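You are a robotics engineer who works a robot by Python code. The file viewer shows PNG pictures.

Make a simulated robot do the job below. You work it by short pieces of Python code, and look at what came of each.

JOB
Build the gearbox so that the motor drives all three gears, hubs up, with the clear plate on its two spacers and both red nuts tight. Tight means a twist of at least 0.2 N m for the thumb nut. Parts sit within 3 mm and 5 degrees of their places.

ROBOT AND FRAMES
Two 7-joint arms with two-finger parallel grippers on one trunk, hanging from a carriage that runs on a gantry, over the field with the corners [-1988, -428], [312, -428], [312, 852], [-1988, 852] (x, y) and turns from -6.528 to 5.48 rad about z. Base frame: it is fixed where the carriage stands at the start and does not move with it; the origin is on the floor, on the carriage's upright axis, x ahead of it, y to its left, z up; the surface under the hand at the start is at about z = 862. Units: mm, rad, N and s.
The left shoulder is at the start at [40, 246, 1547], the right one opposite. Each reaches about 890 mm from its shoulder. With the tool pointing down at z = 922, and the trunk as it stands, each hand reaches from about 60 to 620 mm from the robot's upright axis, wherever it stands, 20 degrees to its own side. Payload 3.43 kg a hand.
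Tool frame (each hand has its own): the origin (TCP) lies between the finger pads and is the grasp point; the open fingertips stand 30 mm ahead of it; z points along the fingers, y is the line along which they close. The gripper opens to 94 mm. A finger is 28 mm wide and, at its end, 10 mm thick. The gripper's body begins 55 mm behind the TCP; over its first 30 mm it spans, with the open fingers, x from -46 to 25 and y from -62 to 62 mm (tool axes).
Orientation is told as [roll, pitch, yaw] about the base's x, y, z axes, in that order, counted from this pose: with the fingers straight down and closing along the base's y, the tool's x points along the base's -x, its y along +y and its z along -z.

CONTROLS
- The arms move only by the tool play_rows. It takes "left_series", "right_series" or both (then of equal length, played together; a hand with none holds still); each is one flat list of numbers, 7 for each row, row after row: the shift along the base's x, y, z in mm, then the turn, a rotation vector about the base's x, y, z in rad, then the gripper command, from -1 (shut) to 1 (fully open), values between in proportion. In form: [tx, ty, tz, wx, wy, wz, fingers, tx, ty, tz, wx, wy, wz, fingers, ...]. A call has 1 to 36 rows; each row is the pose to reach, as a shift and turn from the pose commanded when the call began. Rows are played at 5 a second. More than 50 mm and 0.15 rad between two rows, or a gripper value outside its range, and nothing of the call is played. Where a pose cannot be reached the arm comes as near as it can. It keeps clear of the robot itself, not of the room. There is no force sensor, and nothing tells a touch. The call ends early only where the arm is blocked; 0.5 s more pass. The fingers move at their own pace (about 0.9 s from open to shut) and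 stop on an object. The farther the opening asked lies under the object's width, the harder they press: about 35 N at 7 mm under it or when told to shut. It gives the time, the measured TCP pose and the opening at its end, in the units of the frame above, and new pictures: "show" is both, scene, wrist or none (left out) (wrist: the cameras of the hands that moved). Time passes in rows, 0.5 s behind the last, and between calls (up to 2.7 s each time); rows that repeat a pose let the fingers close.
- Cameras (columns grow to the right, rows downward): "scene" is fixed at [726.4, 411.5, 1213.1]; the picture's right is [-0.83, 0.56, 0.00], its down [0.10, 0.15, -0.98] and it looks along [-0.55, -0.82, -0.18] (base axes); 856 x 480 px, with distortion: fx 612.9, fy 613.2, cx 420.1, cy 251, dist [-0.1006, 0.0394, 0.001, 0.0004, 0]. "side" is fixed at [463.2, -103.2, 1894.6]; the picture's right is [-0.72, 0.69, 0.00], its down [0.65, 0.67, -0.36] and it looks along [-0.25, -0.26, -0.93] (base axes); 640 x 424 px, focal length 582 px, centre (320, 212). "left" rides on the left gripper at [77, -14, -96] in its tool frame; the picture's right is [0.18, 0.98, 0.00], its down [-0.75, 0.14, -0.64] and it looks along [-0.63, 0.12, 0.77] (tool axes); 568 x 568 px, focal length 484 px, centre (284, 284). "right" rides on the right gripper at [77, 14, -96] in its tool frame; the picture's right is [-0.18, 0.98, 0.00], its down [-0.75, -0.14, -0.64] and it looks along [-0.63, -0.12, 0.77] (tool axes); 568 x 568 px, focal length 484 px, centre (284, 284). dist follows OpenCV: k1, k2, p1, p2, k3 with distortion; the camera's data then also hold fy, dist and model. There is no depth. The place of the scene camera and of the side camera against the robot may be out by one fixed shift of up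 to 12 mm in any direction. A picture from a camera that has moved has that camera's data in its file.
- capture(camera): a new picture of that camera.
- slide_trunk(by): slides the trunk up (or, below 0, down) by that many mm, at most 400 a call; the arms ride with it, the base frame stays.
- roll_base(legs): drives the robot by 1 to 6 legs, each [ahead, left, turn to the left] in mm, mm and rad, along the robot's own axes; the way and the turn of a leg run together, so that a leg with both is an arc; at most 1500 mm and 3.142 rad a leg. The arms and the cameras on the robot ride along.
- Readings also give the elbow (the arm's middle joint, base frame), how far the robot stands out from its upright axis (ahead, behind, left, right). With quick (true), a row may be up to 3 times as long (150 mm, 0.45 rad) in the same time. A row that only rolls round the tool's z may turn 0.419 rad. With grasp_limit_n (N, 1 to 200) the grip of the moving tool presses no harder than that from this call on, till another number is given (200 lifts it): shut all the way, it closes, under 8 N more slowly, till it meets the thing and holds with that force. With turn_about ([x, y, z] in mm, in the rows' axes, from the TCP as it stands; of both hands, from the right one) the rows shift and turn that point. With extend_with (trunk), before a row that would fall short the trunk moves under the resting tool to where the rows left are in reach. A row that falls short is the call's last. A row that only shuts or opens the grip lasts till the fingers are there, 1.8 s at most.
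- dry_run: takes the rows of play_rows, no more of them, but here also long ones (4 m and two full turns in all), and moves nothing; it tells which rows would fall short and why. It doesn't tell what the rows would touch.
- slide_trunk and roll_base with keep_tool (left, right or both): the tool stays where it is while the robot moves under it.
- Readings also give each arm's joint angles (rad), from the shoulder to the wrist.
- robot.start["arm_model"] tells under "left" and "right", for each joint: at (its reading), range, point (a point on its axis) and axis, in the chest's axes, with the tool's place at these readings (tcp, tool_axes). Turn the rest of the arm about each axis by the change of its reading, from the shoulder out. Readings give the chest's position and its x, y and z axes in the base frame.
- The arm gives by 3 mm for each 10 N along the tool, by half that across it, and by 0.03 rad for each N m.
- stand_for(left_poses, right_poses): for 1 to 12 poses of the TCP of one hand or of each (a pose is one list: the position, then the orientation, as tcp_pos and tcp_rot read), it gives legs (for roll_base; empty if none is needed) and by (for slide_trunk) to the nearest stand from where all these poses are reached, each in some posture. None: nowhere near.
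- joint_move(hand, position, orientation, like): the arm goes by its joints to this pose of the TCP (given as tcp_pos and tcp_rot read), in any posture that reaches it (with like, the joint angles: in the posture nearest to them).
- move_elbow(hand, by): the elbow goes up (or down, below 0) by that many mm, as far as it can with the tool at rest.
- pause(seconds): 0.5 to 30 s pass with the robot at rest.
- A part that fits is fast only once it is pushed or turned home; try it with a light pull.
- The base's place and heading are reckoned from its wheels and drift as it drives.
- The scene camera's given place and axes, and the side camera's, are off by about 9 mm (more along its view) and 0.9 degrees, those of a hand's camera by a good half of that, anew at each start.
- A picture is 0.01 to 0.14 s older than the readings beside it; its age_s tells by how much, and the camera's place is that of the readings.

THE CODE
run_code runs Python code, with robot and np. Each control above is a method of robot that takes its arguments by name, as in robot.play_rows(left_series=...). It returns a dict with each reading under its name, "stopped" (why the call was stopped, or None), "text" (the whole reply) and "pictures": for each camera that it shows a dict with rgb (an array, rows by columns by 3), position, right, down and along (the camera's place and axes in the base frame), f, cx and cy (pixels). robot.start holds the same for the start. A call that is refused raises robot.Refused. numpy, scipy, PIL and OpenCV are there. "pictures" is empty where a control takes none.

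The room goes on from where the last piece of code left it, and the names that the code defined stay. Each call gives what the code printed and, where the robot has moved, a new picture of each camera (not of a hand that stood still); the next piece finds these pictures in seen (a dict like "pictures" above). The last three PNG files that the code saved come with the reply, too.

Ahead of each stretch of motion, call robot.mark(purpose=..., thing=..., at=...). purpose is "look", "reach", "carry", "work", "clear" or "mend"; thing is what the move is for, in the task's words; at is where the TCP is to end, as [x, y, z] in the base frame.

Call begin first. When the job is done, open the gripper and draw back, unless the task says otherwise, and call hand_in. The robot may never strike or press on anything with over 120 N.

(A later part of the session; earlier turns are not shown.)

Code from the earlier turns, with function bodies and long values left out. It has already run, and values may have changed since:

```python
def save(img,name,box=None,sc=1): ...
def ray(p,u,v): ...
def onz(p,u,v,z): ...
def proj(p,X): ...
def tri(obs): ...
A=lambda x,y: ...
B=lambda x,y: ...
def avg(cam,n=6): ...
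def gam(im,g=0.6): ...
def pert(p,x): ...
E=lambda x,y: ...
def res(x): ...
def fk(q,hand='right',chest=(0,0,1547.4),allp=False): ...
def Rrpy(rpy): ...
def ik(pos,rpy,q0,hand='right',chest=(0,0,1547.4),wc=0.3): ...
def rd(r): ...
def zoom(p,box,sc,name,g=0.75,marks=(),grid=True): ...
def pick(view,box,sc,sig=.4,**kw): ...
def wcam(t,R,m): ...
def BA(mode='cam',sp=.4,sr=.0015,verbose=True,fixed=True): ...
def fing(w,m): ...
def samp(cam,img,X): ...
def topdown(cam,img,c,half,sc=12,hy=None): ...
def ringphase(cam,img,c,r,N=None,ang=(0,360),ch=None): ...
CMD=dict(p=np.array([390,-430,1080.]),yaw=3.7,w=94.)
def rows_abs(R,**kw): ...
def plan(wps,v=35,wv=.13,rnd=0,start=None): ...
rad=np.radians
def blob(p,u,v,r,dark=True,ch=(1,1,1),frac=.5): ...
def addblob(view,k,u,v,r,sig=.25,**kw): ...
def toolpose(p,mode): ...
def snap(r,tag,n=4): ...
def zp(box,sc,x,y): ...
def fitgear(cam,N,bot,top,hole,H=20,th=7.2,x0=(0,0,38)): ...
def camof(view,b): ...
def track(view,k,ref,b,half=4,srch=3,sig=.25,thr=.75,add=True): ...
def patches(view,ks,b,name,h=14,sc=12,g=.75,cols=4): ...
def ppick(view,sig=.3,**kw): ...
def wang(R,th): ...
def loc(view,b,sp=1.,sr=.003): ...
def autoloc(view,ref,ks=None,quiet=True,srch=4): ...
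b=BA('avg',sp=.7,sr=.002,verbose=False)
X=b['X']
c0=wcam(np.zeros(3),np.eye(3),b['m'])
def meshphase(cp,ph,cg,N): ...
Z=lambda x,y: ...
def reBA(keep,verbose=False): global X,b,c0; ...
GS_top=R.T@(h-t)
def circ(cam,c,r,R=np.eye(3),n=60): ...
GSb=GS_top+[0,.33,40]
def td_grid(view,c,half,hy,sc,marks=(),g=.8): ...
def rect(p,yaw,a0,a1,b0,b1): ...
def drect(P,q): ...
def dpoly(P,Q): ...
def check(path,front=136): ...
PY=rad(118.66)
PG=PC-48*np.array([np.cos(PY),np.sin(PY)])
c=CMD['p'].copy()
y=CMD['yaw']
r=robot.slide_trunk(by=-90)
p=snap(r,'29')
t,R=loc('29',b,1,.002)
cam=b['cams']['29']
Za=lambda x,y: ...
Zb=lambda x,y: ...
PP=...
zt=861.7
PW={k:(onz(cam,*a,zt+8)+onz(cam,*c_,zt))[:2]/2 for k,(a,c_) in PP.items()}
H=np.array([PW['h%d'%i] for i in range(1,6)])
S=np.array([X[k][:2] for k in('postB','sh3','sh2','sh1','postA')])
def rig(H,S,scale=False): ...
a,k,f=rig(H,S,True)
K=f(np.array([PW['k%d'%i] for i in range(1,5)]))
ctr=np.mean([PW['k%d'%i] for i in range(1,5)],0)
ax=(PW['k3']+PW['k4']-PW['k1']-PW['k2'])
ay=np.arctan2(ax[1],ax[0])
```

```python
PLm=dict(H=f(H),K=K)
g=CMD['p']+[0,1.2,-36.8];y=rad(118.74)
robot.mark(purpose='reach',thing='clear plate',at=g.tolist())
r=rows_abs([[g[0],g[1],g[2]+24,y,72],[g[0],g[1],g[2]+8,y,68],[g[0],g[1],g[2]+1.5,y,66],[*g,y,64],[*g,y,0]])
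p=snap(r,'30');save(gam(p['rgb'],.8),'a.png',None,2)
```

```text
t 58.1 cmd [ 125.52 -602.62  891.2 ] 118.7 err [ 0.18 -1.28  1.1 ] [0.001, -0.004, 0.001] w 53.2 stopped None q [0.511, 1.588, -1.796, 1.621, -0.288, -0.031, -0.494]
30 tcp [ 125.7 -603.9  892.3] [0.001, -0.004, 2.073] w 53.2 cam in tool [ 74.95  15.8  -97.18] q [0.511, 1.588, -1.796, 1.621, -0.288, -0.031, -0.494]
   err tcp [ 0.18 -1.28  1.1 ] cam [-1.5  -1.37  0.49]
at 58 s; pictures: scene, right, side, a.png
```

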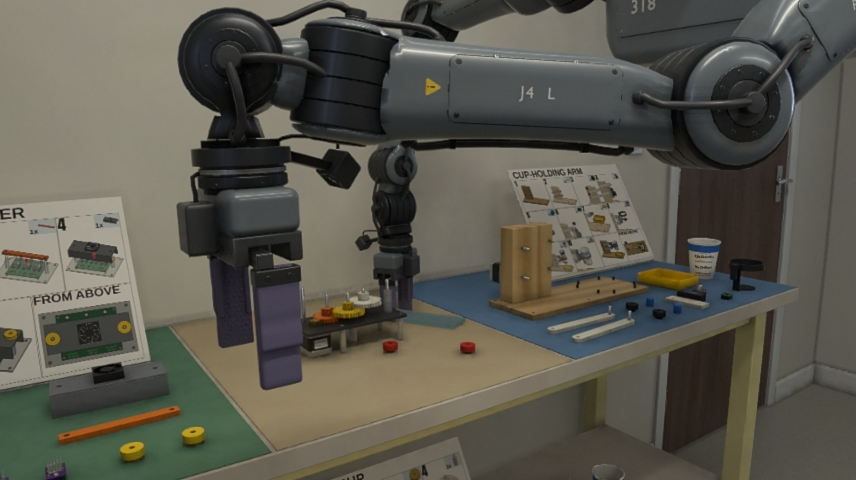

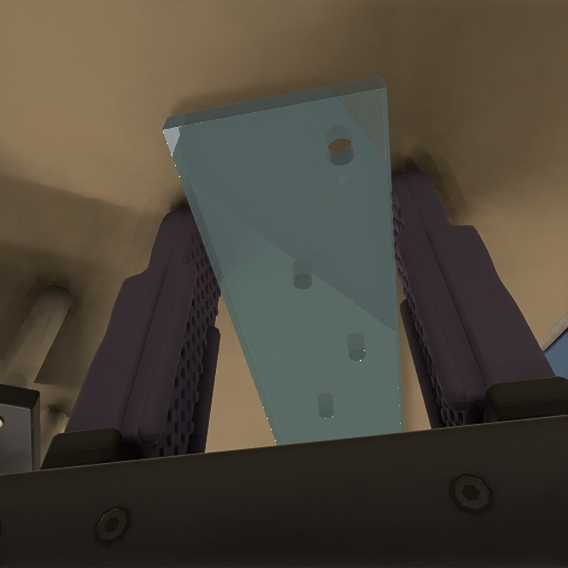

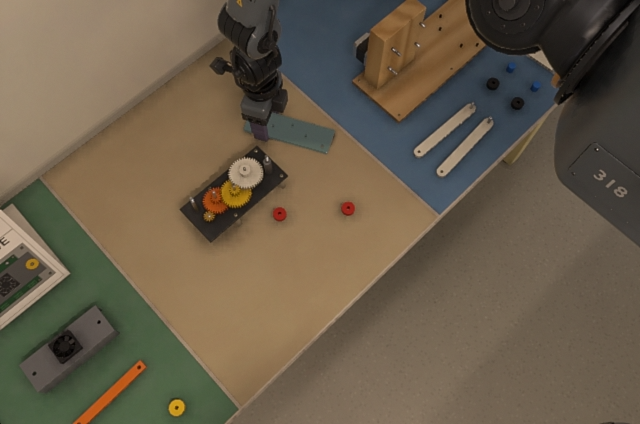

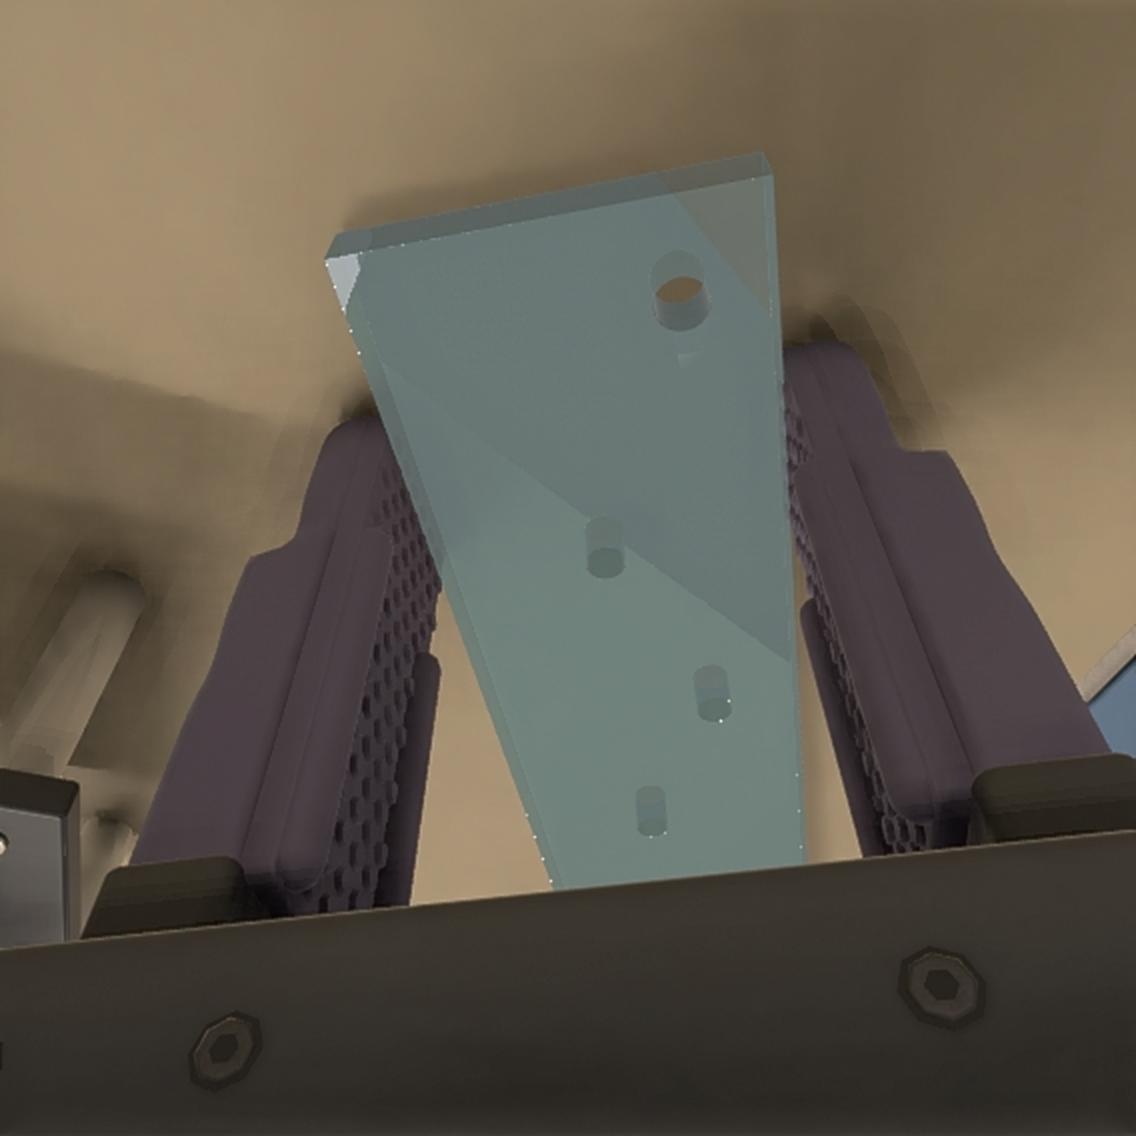

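```python
Z0=CMD['p'][2];zc=Z0+5
wp=[[PG[0]+4,PG[1]-6,zc,rad(119),0],[PG[0]+25,PG[1]-45,zc,rad(122),0],[255,-688,zc,rad(131),0],[315,-684,zc,rad(121),0],[288,-680,zc,rad(101),0],[264,-676,Z0+3,rad(90),0]]
path=plan(wp,v=22,wv=.09,rnd=.6)
ser=[]
for x in path: ser+=[*(x[:3]-CMD['p']),0,0,x[3]-CMD['yaw'],-1]
print(len(path),robot.dry_run(right_series=[float(a) for a in ser])['text'])
robot.mark(purpose='carry',thing='clear plate',at=[264,-676,Z0+3])
r=rows_abs(path)
p=snap(r,'31');sc31=avg('scene');zoom(sc31,(290,290,420,365),10,'a.png',.55)
```

```text
18 every row is in reach
t 62.0 cmd [ 264.  -676.   894.2] 90.0 err [-1.1  0.7  1.4] [0.001, 0.001, -0.002] w 53.2 stopped None q [0.576, 1.354, -1.468, 1.129, -0.686, 0.161, -0.157]
31 tcp [ 262.9 -675.3  895.6] [0.001, 0.001, 1.569] w 53.2 cam in tool [ 76.42  13.96 -97.11] q [0.576, 1.354, -1.468, 1.129, -0.686, 0.161, -0.157]
   err tcp [-1.1  0.7  1.4] cam [-0.19  0.32  0.74]
at 62 s; pictures: scene, right, side, a.png
```

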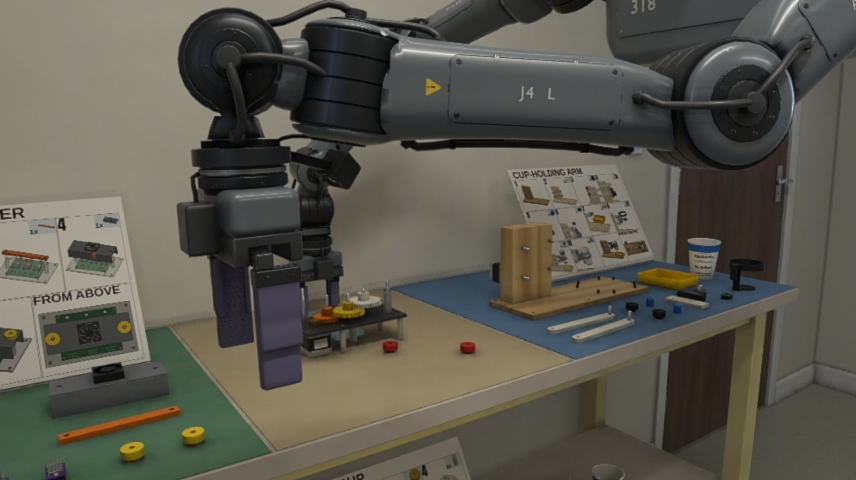

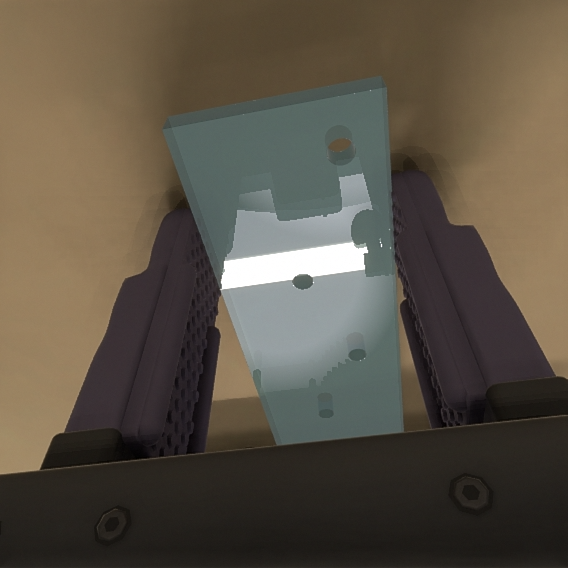

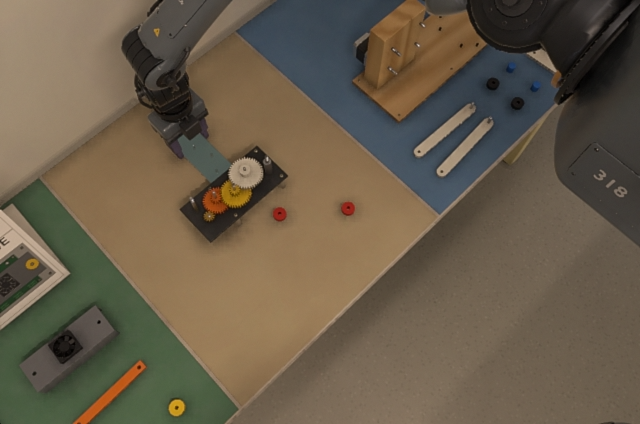

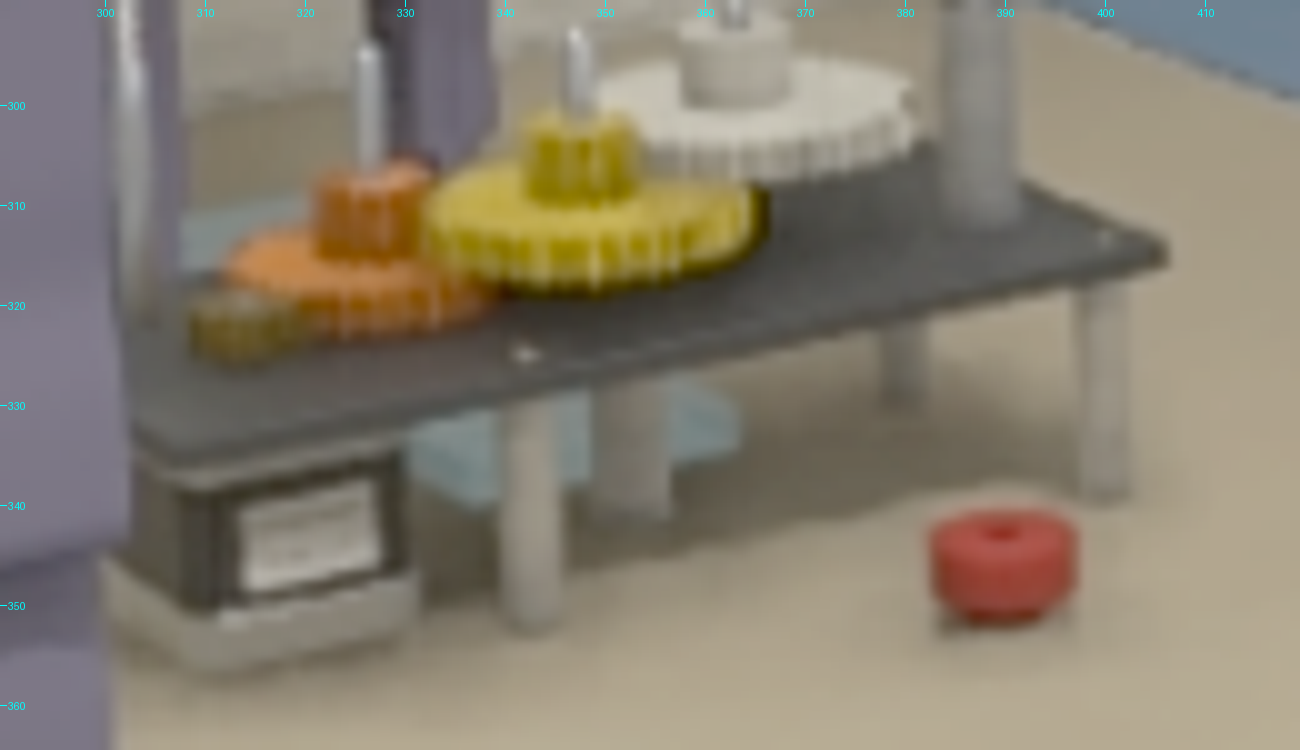

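```python
robot.mark(purpose='work',thing='second spacer',at=[264,-594,Z0+1.3])
y=rad(90)
r=rows_abs([[264.5,yy,Z0+1.3,y,0] for yy in(-672,-668,-665,-662,-658,-654,-650,-647)])
sc32=avg('scene');zoom(sc32,(290,290,420,365),10,'a.png',.55)
```

```text
t 63.9 cmd [ 264.5 -647.   892.5] 90.0 err [-1.9  0.2 -0.1] [0.0, -0.001, 0.001] w 53.2 stopped None q [0.559, 1.374, -1.457, 1.243, -0.674, 0.093, -0.101]
at 64 s; pictures: scene, right, side, a.png
```

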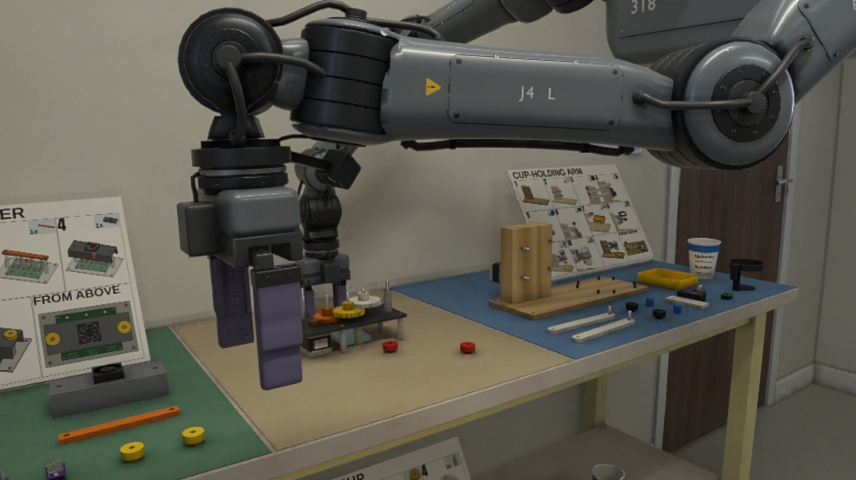

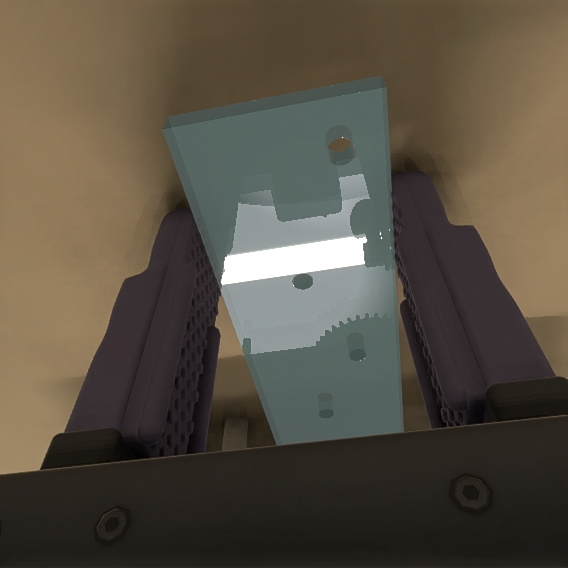

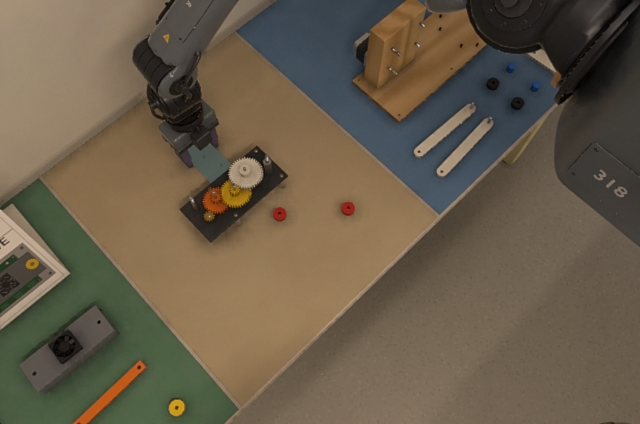

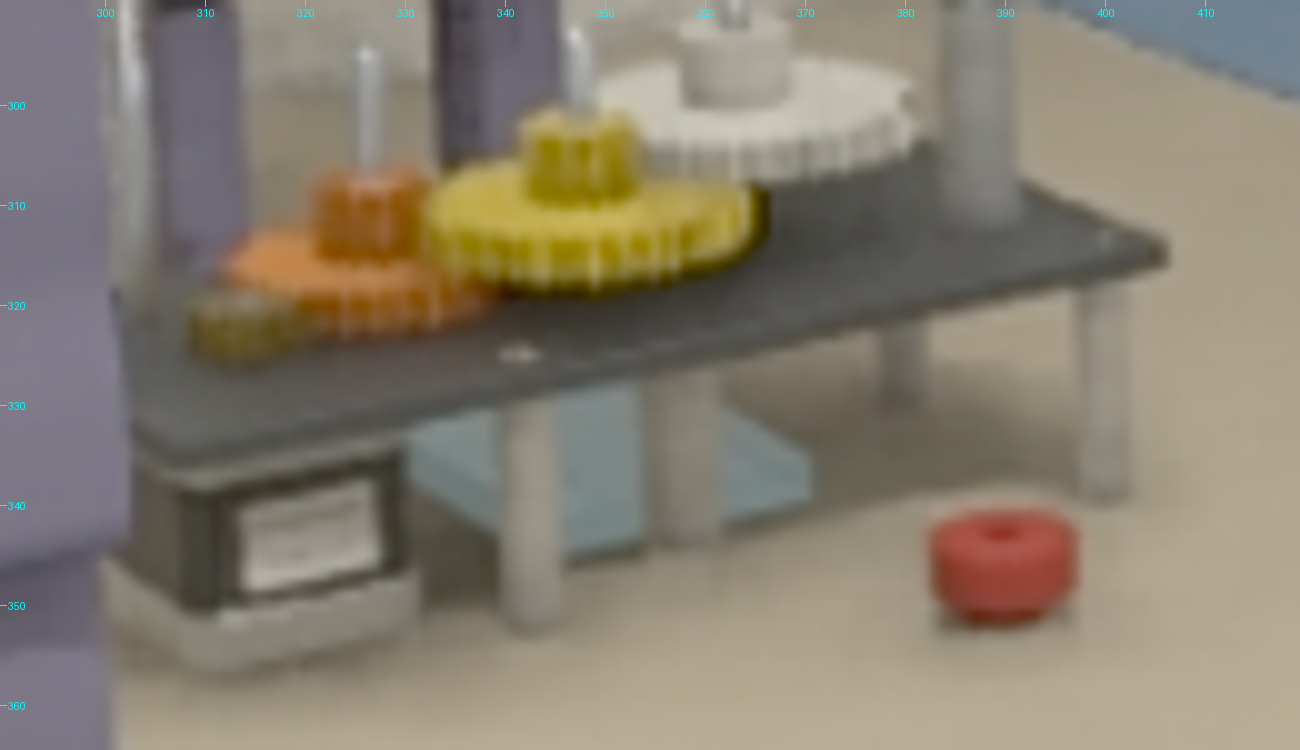

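```python
ys=list(np.r_[-645,np.linspace(-641,-599,11),-596,-594.5,-594])
r=rows_abs([[265,yy,Z0+1.3,y,0] for yy in ys])
sc33=avg('scene');zoom(sc33,(290,290,420,365),10,'a.png',.55);sd33=avg('side');zoom(sd33,(170,130,310,260),8,'b.png',.6)
```

```text
t 67.3 cmd [ 265.  -594.   892.5] 90.0 err [0.8 0.1 0.3] [0.0, 0.0, -0.001] w 53.2 stopped None q [0.545, 1.398, -1.44, 1.428, -0.674, -0.037, 0.0]
at 67 s; pictures: scene, right, side, a.png, b.png
```

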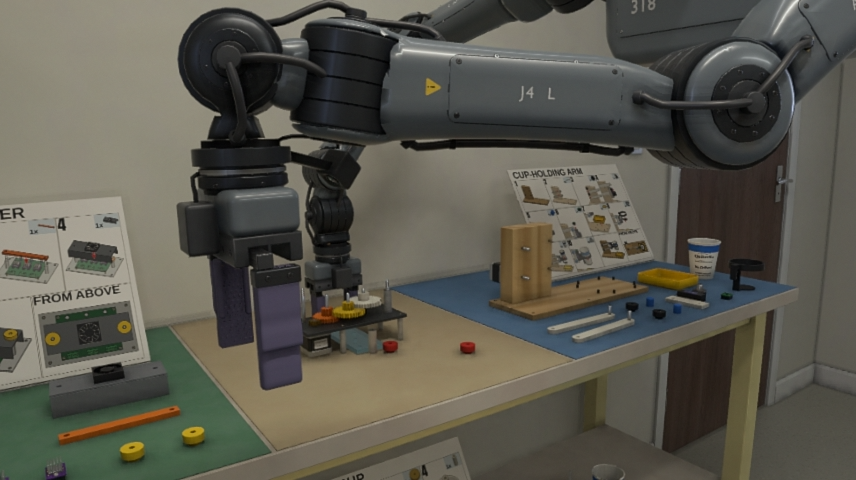

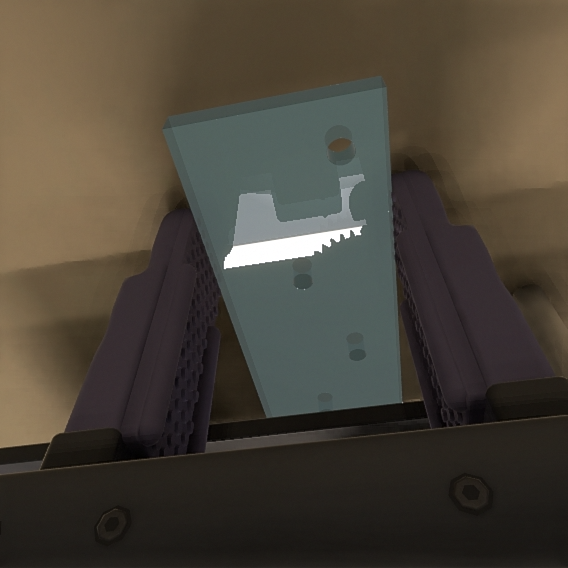

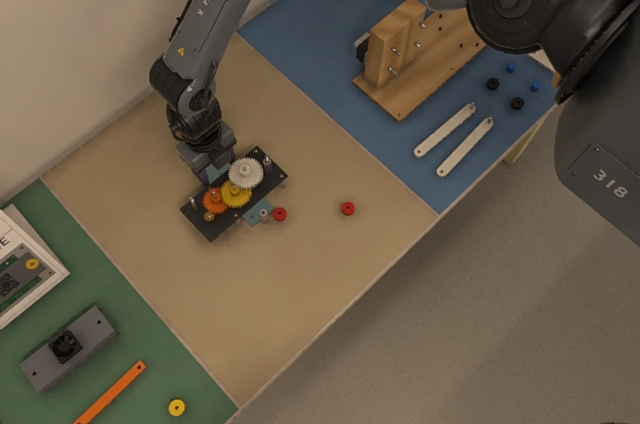

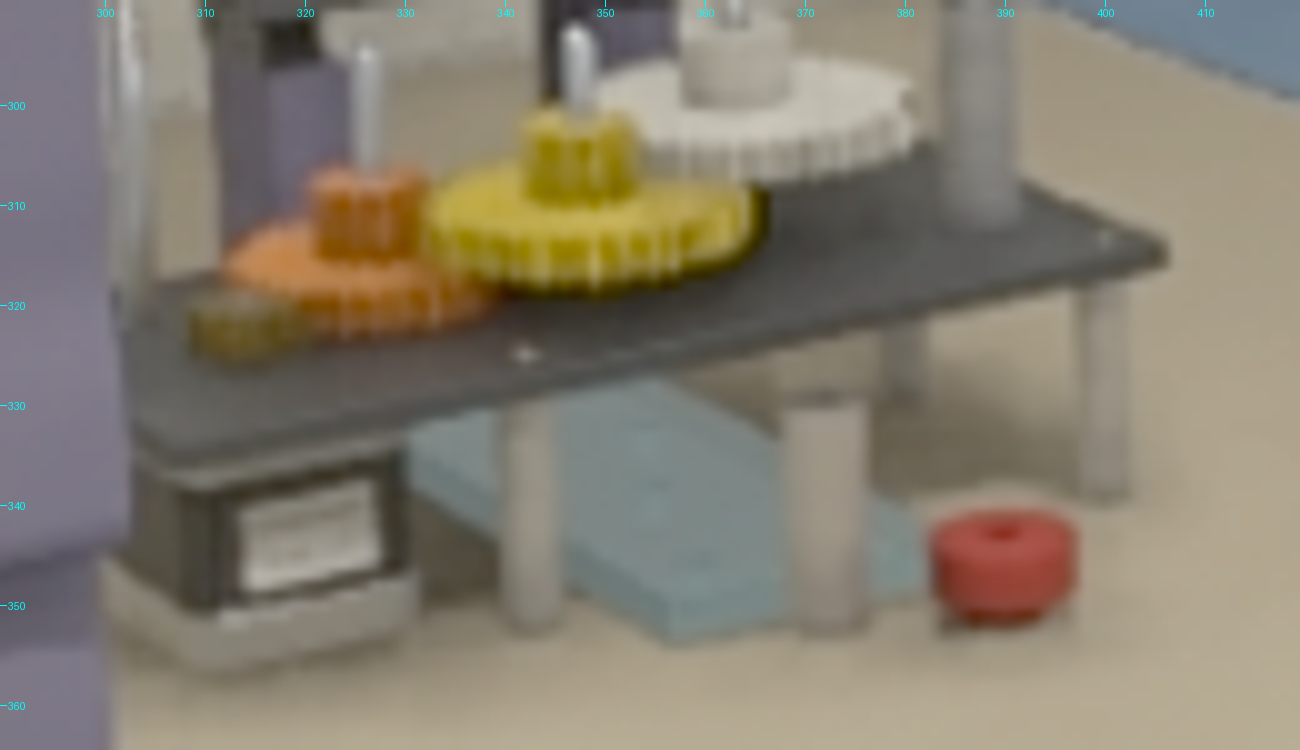

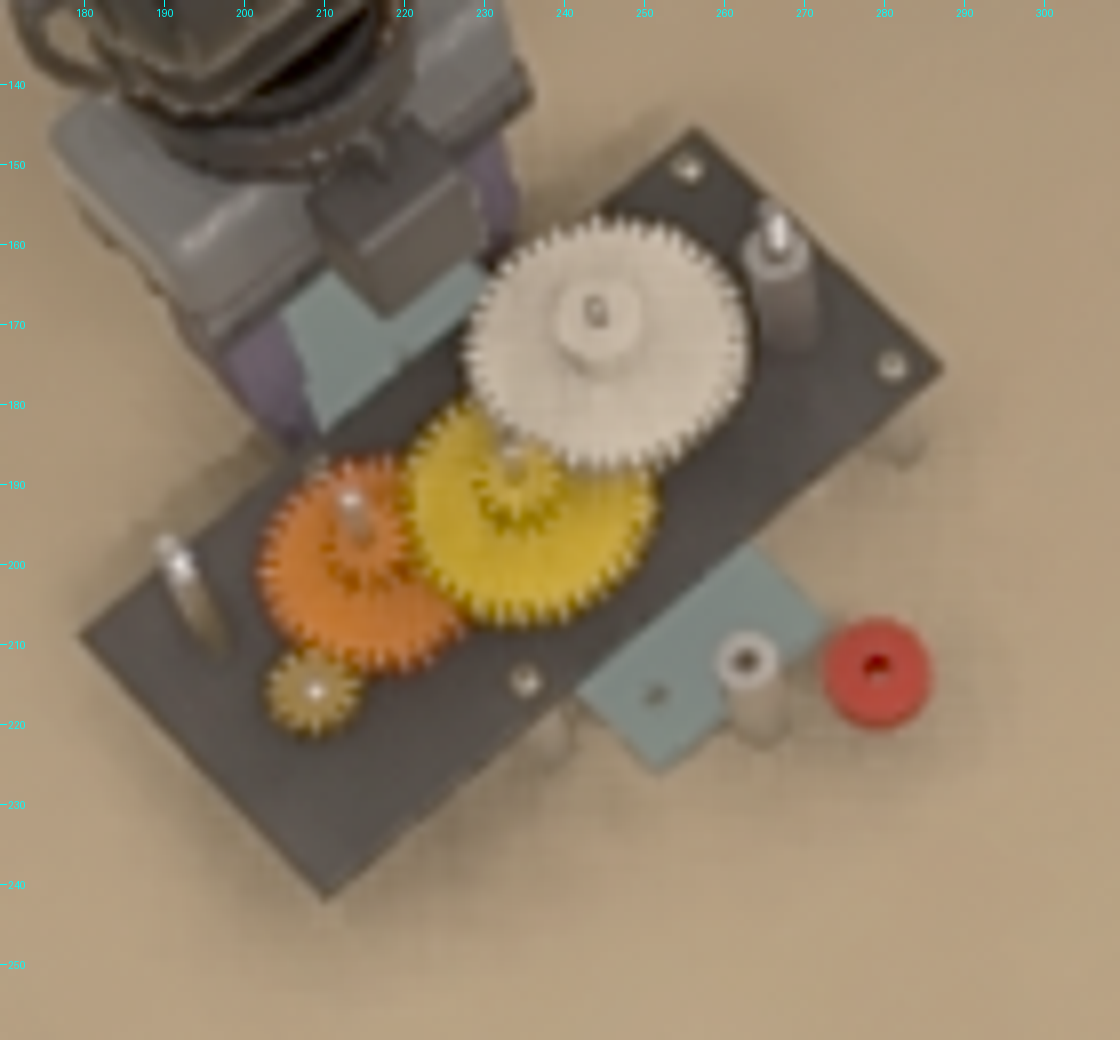

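```python
sp2,e=tri([(b['cams']['sd'],*zp((170,130),8,746,660)),(b['cams']['sc'],*zp((290,290),10,825,398))]);print(sp2,e,onz(b['cams']['sd'],*zp((170,130),8,746,660),901.7))
zc=Z0+3
wp=[[264,-660,zc,rad(90),0],[250,-680,zc,rad(85),0],[222,-690,zc,rad(70),0],[195,-695,zc,rad(54),0],[190,-696,Z0+.3,rad(51),0]]
path=plan(wp,v=22,wv=.09,rnd=.6);check(path)
print(rect(np.array(path[-1]),path[-1][3],-40,136,-27,27))
```

```text
[ 265.57 -453.62  901.66] [0.3, 0.3] [ 265.86 -453.75  901.7 ]
[ 264.84 -604.86  892.78] 90 legs 10 sp2 -32 nut 17 motor 31 fing-base 30 cam y -725
[ 264.51 -626.59  893.34] 90 legs 10 sp2 -32 nut 39 motor 31 fing-base 51 cam y -747
[ 264.06 -648.28  893.89] 90 legs 10 sp2 -17 nut 60 motor 32 fing-base 73 cam y -768
[ 257.98 -668.16  894.19] 88 legs 12 sp2 3 nut 79 motor 33 fing-base 91 cam y -788
[ 246.91 -680.47  894.2 ] 83 legs 12 sp2 17 nut 90 motor 38 fing-base 100 cam y -801
[ 237.26 -684.55  894.2 ] 78 legs 10 sp2 22 nut 94 motor 41 fing-base 101 cam y -804
[ 227.75 -687.95  894.2 ] 73 legs 13 sp2 27 nut 98 motor 46 fing-base 101 cam y -805
[ 218.63 -690.57  894.2 ] 68 legs 19 sp2 31 nut 103 motor 52 fing-base 100 cam y -805
[ 210.   -692.22  894.2 ] 63 legs 26 sp2 34 nut 107 motor 59 fing-base 99 cam y -803
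[ 201.4  -693.81  894.2 ] 58 legs 33 sp2 38 nut 113 motor 67 fing-base 99 cam y -800
[ 192.83 -695.44  892.98] 53 legs 40 sp2 44 nut 120 motor 74 fing-base 99 cam y -796
[ 190.  -696.   891.5] 51 legs 43 sp2 46 nut 122 motor 76 fing-base 99 cam y -794
[[ 185.81 -744.08]
 [ 296.57 -607.3 ]
 [ 254.6  -573.32]
 [ 143.84 -710.09]]
at 67 s; pictures: none, as the robot has not moved
```

```python
wp=[[264,-658,zc,rad(90),0],[250,-676,zc,rad(85),0],[222,-686,zc,rad(70),0],[195,-692,zc,rad(54),0],[190,-693,Z0+.3,rad(51),0]]
robot.mark(purpose='carry',thing='clear plate',at=[190,-693,Z0])
r=rows_abs(plan(wp,v=22,wv=.09,rnd=.6))
p=snap(r,'32');PLpose=toolpose(p,'avg')
c=CMD['p'].copy();y=CMD['yaw']
robot.mark(purpose='clear',thing='clear plate',at=[c[0],c[1],960])
r=rows_abs([[*c,y,66]])
robot.mark(purpose='reach',thing='second spacer',at=[265.6,-453.6,921])
r=rows_abs(plan([[c[0],c[1]+2,930,y,66],[205,-650,1015,rad(58),55],[258,-475,1022,rad(88),36],[265.6,-453.6,1000,rad(90),34],[265.6,-453.6,950,rad(90),34]],rnd=.5))
```

```text
t 70.1 cmd [ 190.  -693.   891.5] 51.0 err [ 0.4 -1.3  2. ] [-0.001, -0.001, -0.0] w 53.2 stopped None q [0.326, 1.459, -1.403, 1.213, -0.504, 0.209, 0.545]
32 tcp [ 190.4 -694.3  893.5] [-0.001, -0.001, 0.89] w 53.2 cam in tool [ 76.6   14.35 -96.49] q [0.326, 1.459, -1.403, 1.213, -0.504, 0.209, 0.545]
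   err tcp [ 0.4 -1.3  2. ] cam [ 1.25 -1.5   0.81]
t 70.8 cmd [ 190.  -693.   891.5] 51.0 err [-0.1 -2.5  0.8] [-0.001, 0.0, -0.0] w 66.4 stopped None q [0.326, 1.457, -1.403, 1.211, -0.504, 0.209, 0.545]
t 74.2 cmd [ 265.6 -453.6  950. ] 90.0 err [-0.6 -3.3  1.2] [0.001, -0.003, -0.002] w 34.4 stopped None q [0.356, 1.447, -1.126, 1.913, -0.866, -0.344, 0.305]
at 74 s; pictures: scene, right, side
```

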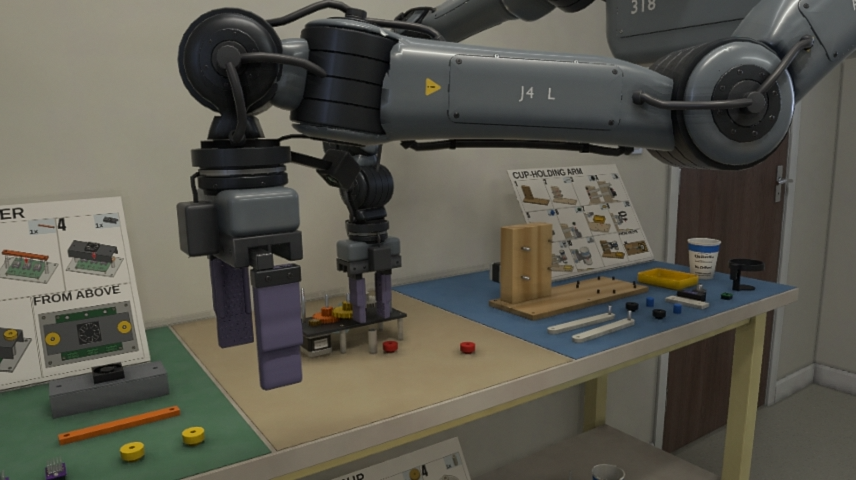

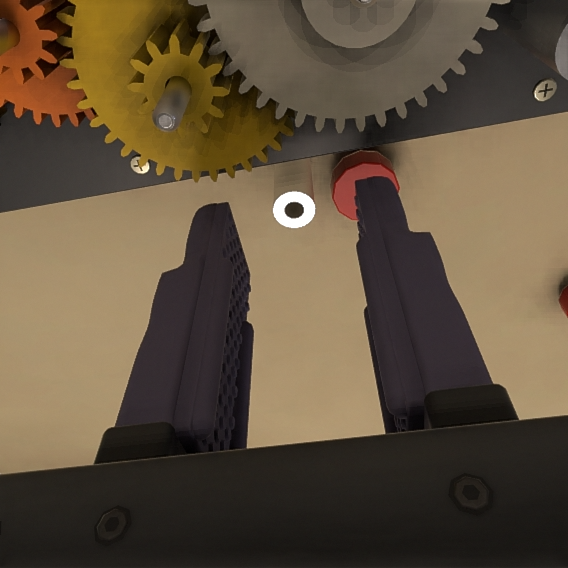

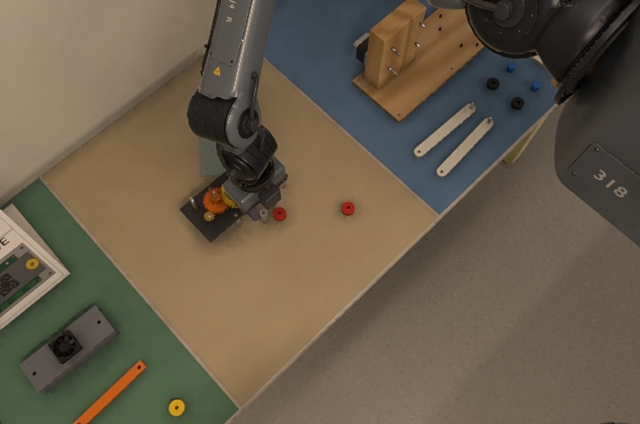

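```python
p=snap(r,'33')
patches('33',['sh2','scr1','scr2'],b,'a.png',h=18,sc=10);hb=blob(p,293.5,209.5,14);print(hb)
```

```text
33 tcp [ 265.  -456.9  951.2] [0.001, -0.003, 1.569] w 34.4 cam in tool [ 74.14  16.86 -97.41] q [0.356, 1.447, -1.126, 1.913, -0.866, -0.344, 0.305]
   err tcp [-0.6 -3.3  1.2] cam [-2.77 -1.39  0.82]
(np.float64(293.78), np.float64(209.61), np.float64(17.73))
at 74 s; pictures: a.png
```

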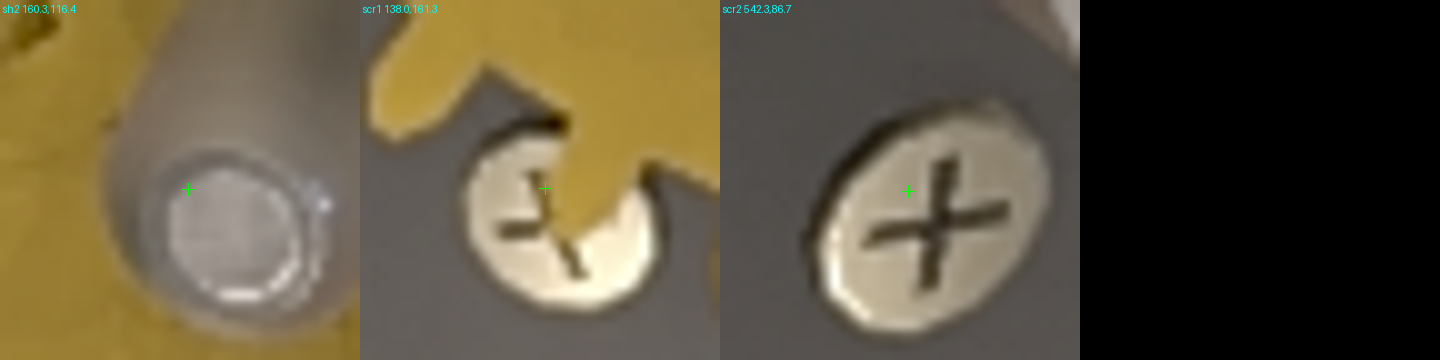

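```python
ppick('33',sh2=(232,231),scr1=(557,225),scr2=(937,224))
t,R=loc('33',b,1.5,.003);h=onz(b['cams']['33'],*hb[:2],901.66);print(h,h-t)
g=CMD['p']+[*(h-t)[:2],(h-t)[2]+19.2]+[0,.5,0];y=CMD['yaw']
r=rows_abs([[g[0],g[1],g[2]+24,y,31],[g[0],g[1],g[2]+12,y,28],[g[0],g[1],g[2]+3,y,25],[*g,y,22],[*g,y,18],[*g,y,0]])
p=snap(r,'34')
patches('34',['sh2','scr1','scr2'],b,'a.png',h=18,sc=10);zoom(p,(255,120,345,280),8,'b.png',.7,marks=[circ(c0,GS_top,7),circ(c0,GS_top,3.3),circ(c0,GSb,7)])
```

```text
loc 33 [ 264.68 -456.44  949.76] tcp-cmd [-0.92 -2.84 -0.24] rms 0.28 n 3
[ 265.93 -452.84  901.66] [  1.24   3.6  -48.1 ]
t 76.1 cmd [ 266.84 -449.5   921.1 ] 90.0 err [ 0.46 -2.5   0.8 ] [-0.005, -0.002, -0.002] w 12.1 stopped None q [0.335, 1.379, -1.14, 1.845, -0.824, -0.375, 0.269]
34 tcp [ 267.3 -452.   921.9] [-0.005, -0.002, 1.569] w 12.1 cam in tool [ 74.23  15.18 -97.83] q [0.335, 1.379, -1.14, 1.845, -0.824, -0.375, 0.269]
   err tcp [ 0.46 -2.5   0.8 ] cam [ 0.06 -0.83  0.73]
at 76 s; pictures: scene, right, side, a.png, b.png
```

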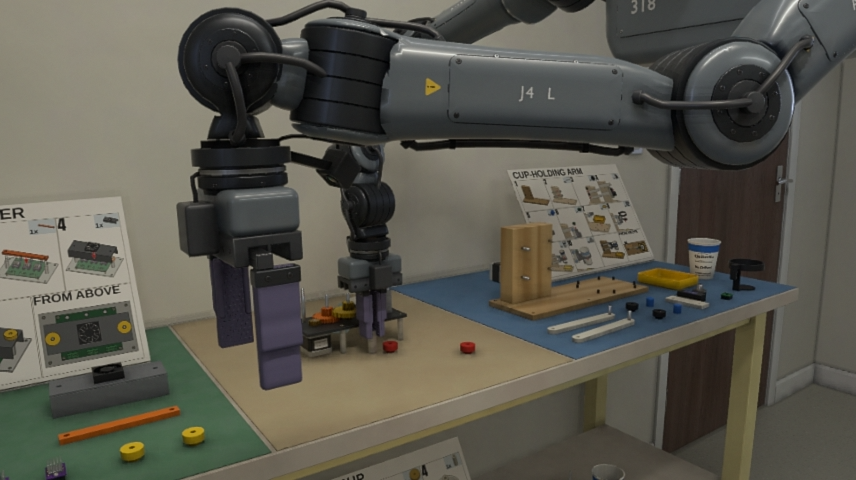

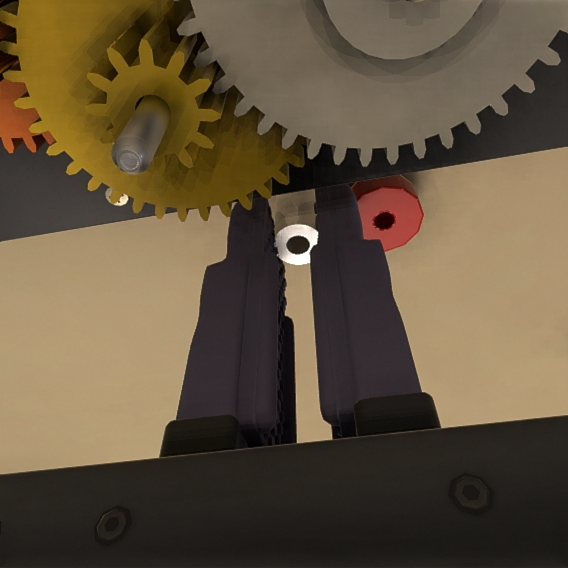

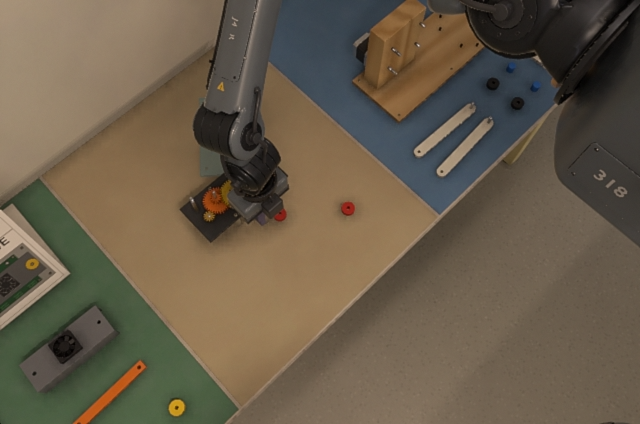

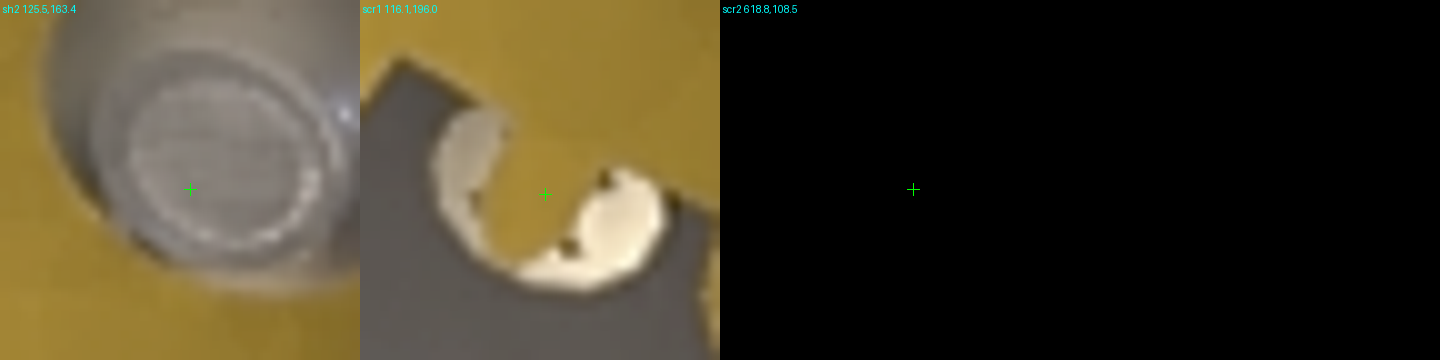

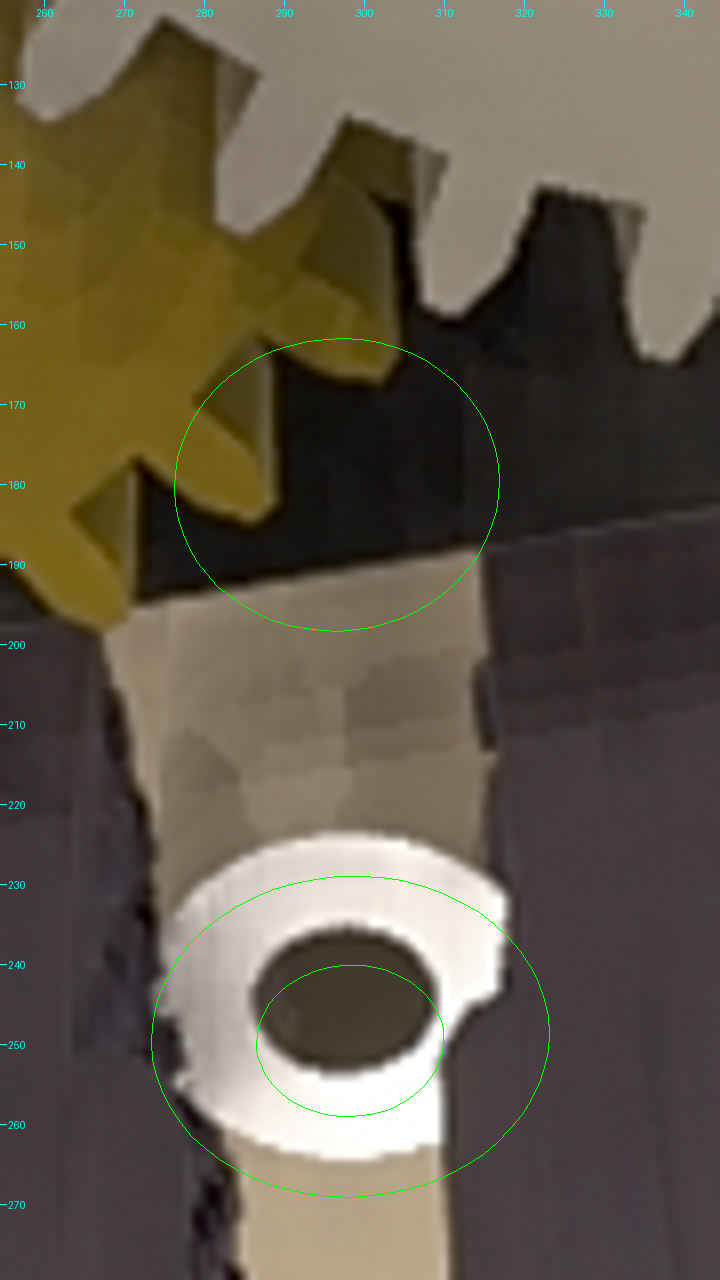

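```python
ppick('34',sh2=(223,162));ppick('34',sig=.8,scr1=(546,190));addblob('34','nut1',384,220.5,15,ch=(1,0,0),sig=.4)
t,R=loc('34',b,1.5,.003);topS=zp((255,120),8,345,1001)
h=onz(b['cams']['34'],*topS,901.66);GS_top=R.T@(h-t);print('top in tool',GS_top,h)
GSb=GS_top+[0,0,40]
g=CMD['p'].copy();y=CMD['yaw'];tg=X['postA'][:2]-(R@GSb)[:2];print(tg)
robot.mark(purpose='carry',thing='second spacer',at=[*tg,970])
r=rows_abs(plan([[g[0],g[1]+1,1010,y,0],[305,-490,1058,y,0],[*tg,1058,y,0],[*tg,1044,y,0]],rnd=.5))
```

```text
34 nut1 (np.float64(383.84), np.float64(220.42), np.float64(18.57)) None
loc 34 [ 267.4  -450.98  922.12] tcp-cmd [ 0.55 -1.48  1.02] rms 0.48 n 3
top in tool [ 1.81 -0.03 20.46] [ 267.42 -452.76  901.66]
[ 351.75 -534.28]
t 78.4 cmd [ 351.75 -534.28 1044.  ] 90.0 err [-0.95 -1.52  2.2 ] [-0.005, -0.002, -0.002] w 12.1 stopped None q [0.539, 1.456, -0.909, 1.705, -1.215, -0.147, 0.188]
at 78 s; pictures: scene, right, side
```

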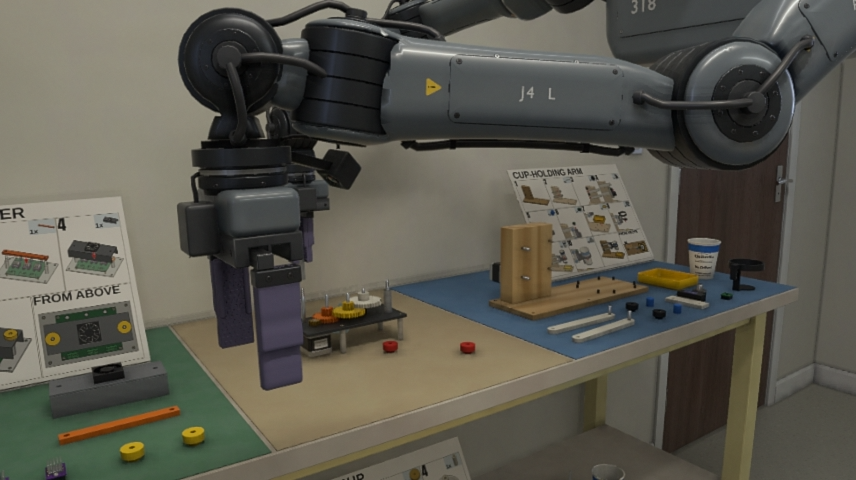

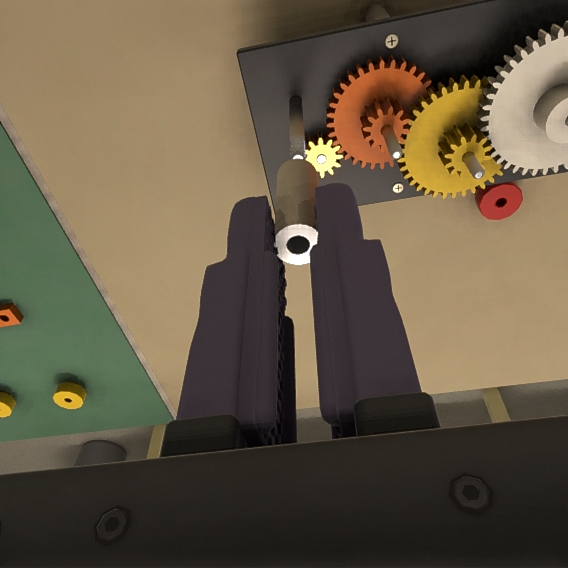

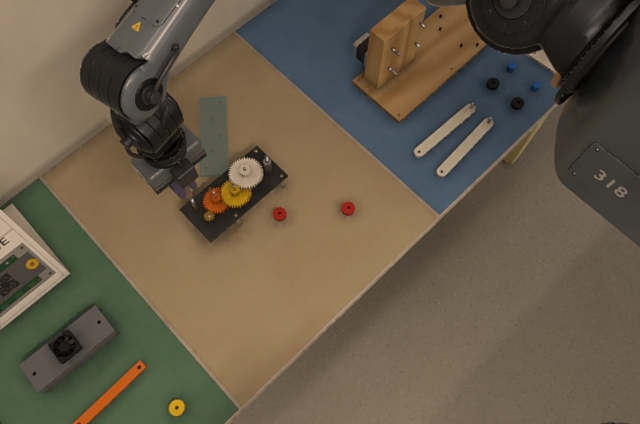

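```python
p=snap(r,'35');t,R=autoloc('35','5',['scr1','scr4','nut1'])
zoom(p,(255,85,345,275),7,'a.png',.7,marks=[circ(c0,GS_top,7),circ(c0,GS_top,3.3),circ(c0,GSb,7),circ(b['cams']['35'],X['postA'],2)])
patches('35',['sh1','sh2','scr1','scr4','motor','nut1','c4','pbA'],b,'c.png')
```

```text
35 tcp [ 350.8 -535.8 1046.2] [-0.005, -0.002, 1.569] w 12.1 cam in tool [ 75.53  13.98 -96.82] q [0.539, 1.456, -0.909, 1.705, -1.215, -0.147, 0.188]
   err tcp [-0.95 -1.52  2.2 ] cam [-0.07 -1.29  1.04]
loc 35 [ 352.4  -535.71 1045.41] tcp-cmd [ 0.64 -1.43  1.41] rms 0.39 n 3
  used ['scr1', 'scr4', 'nut1']
at 78 s; pictures: a.png, c.png
```

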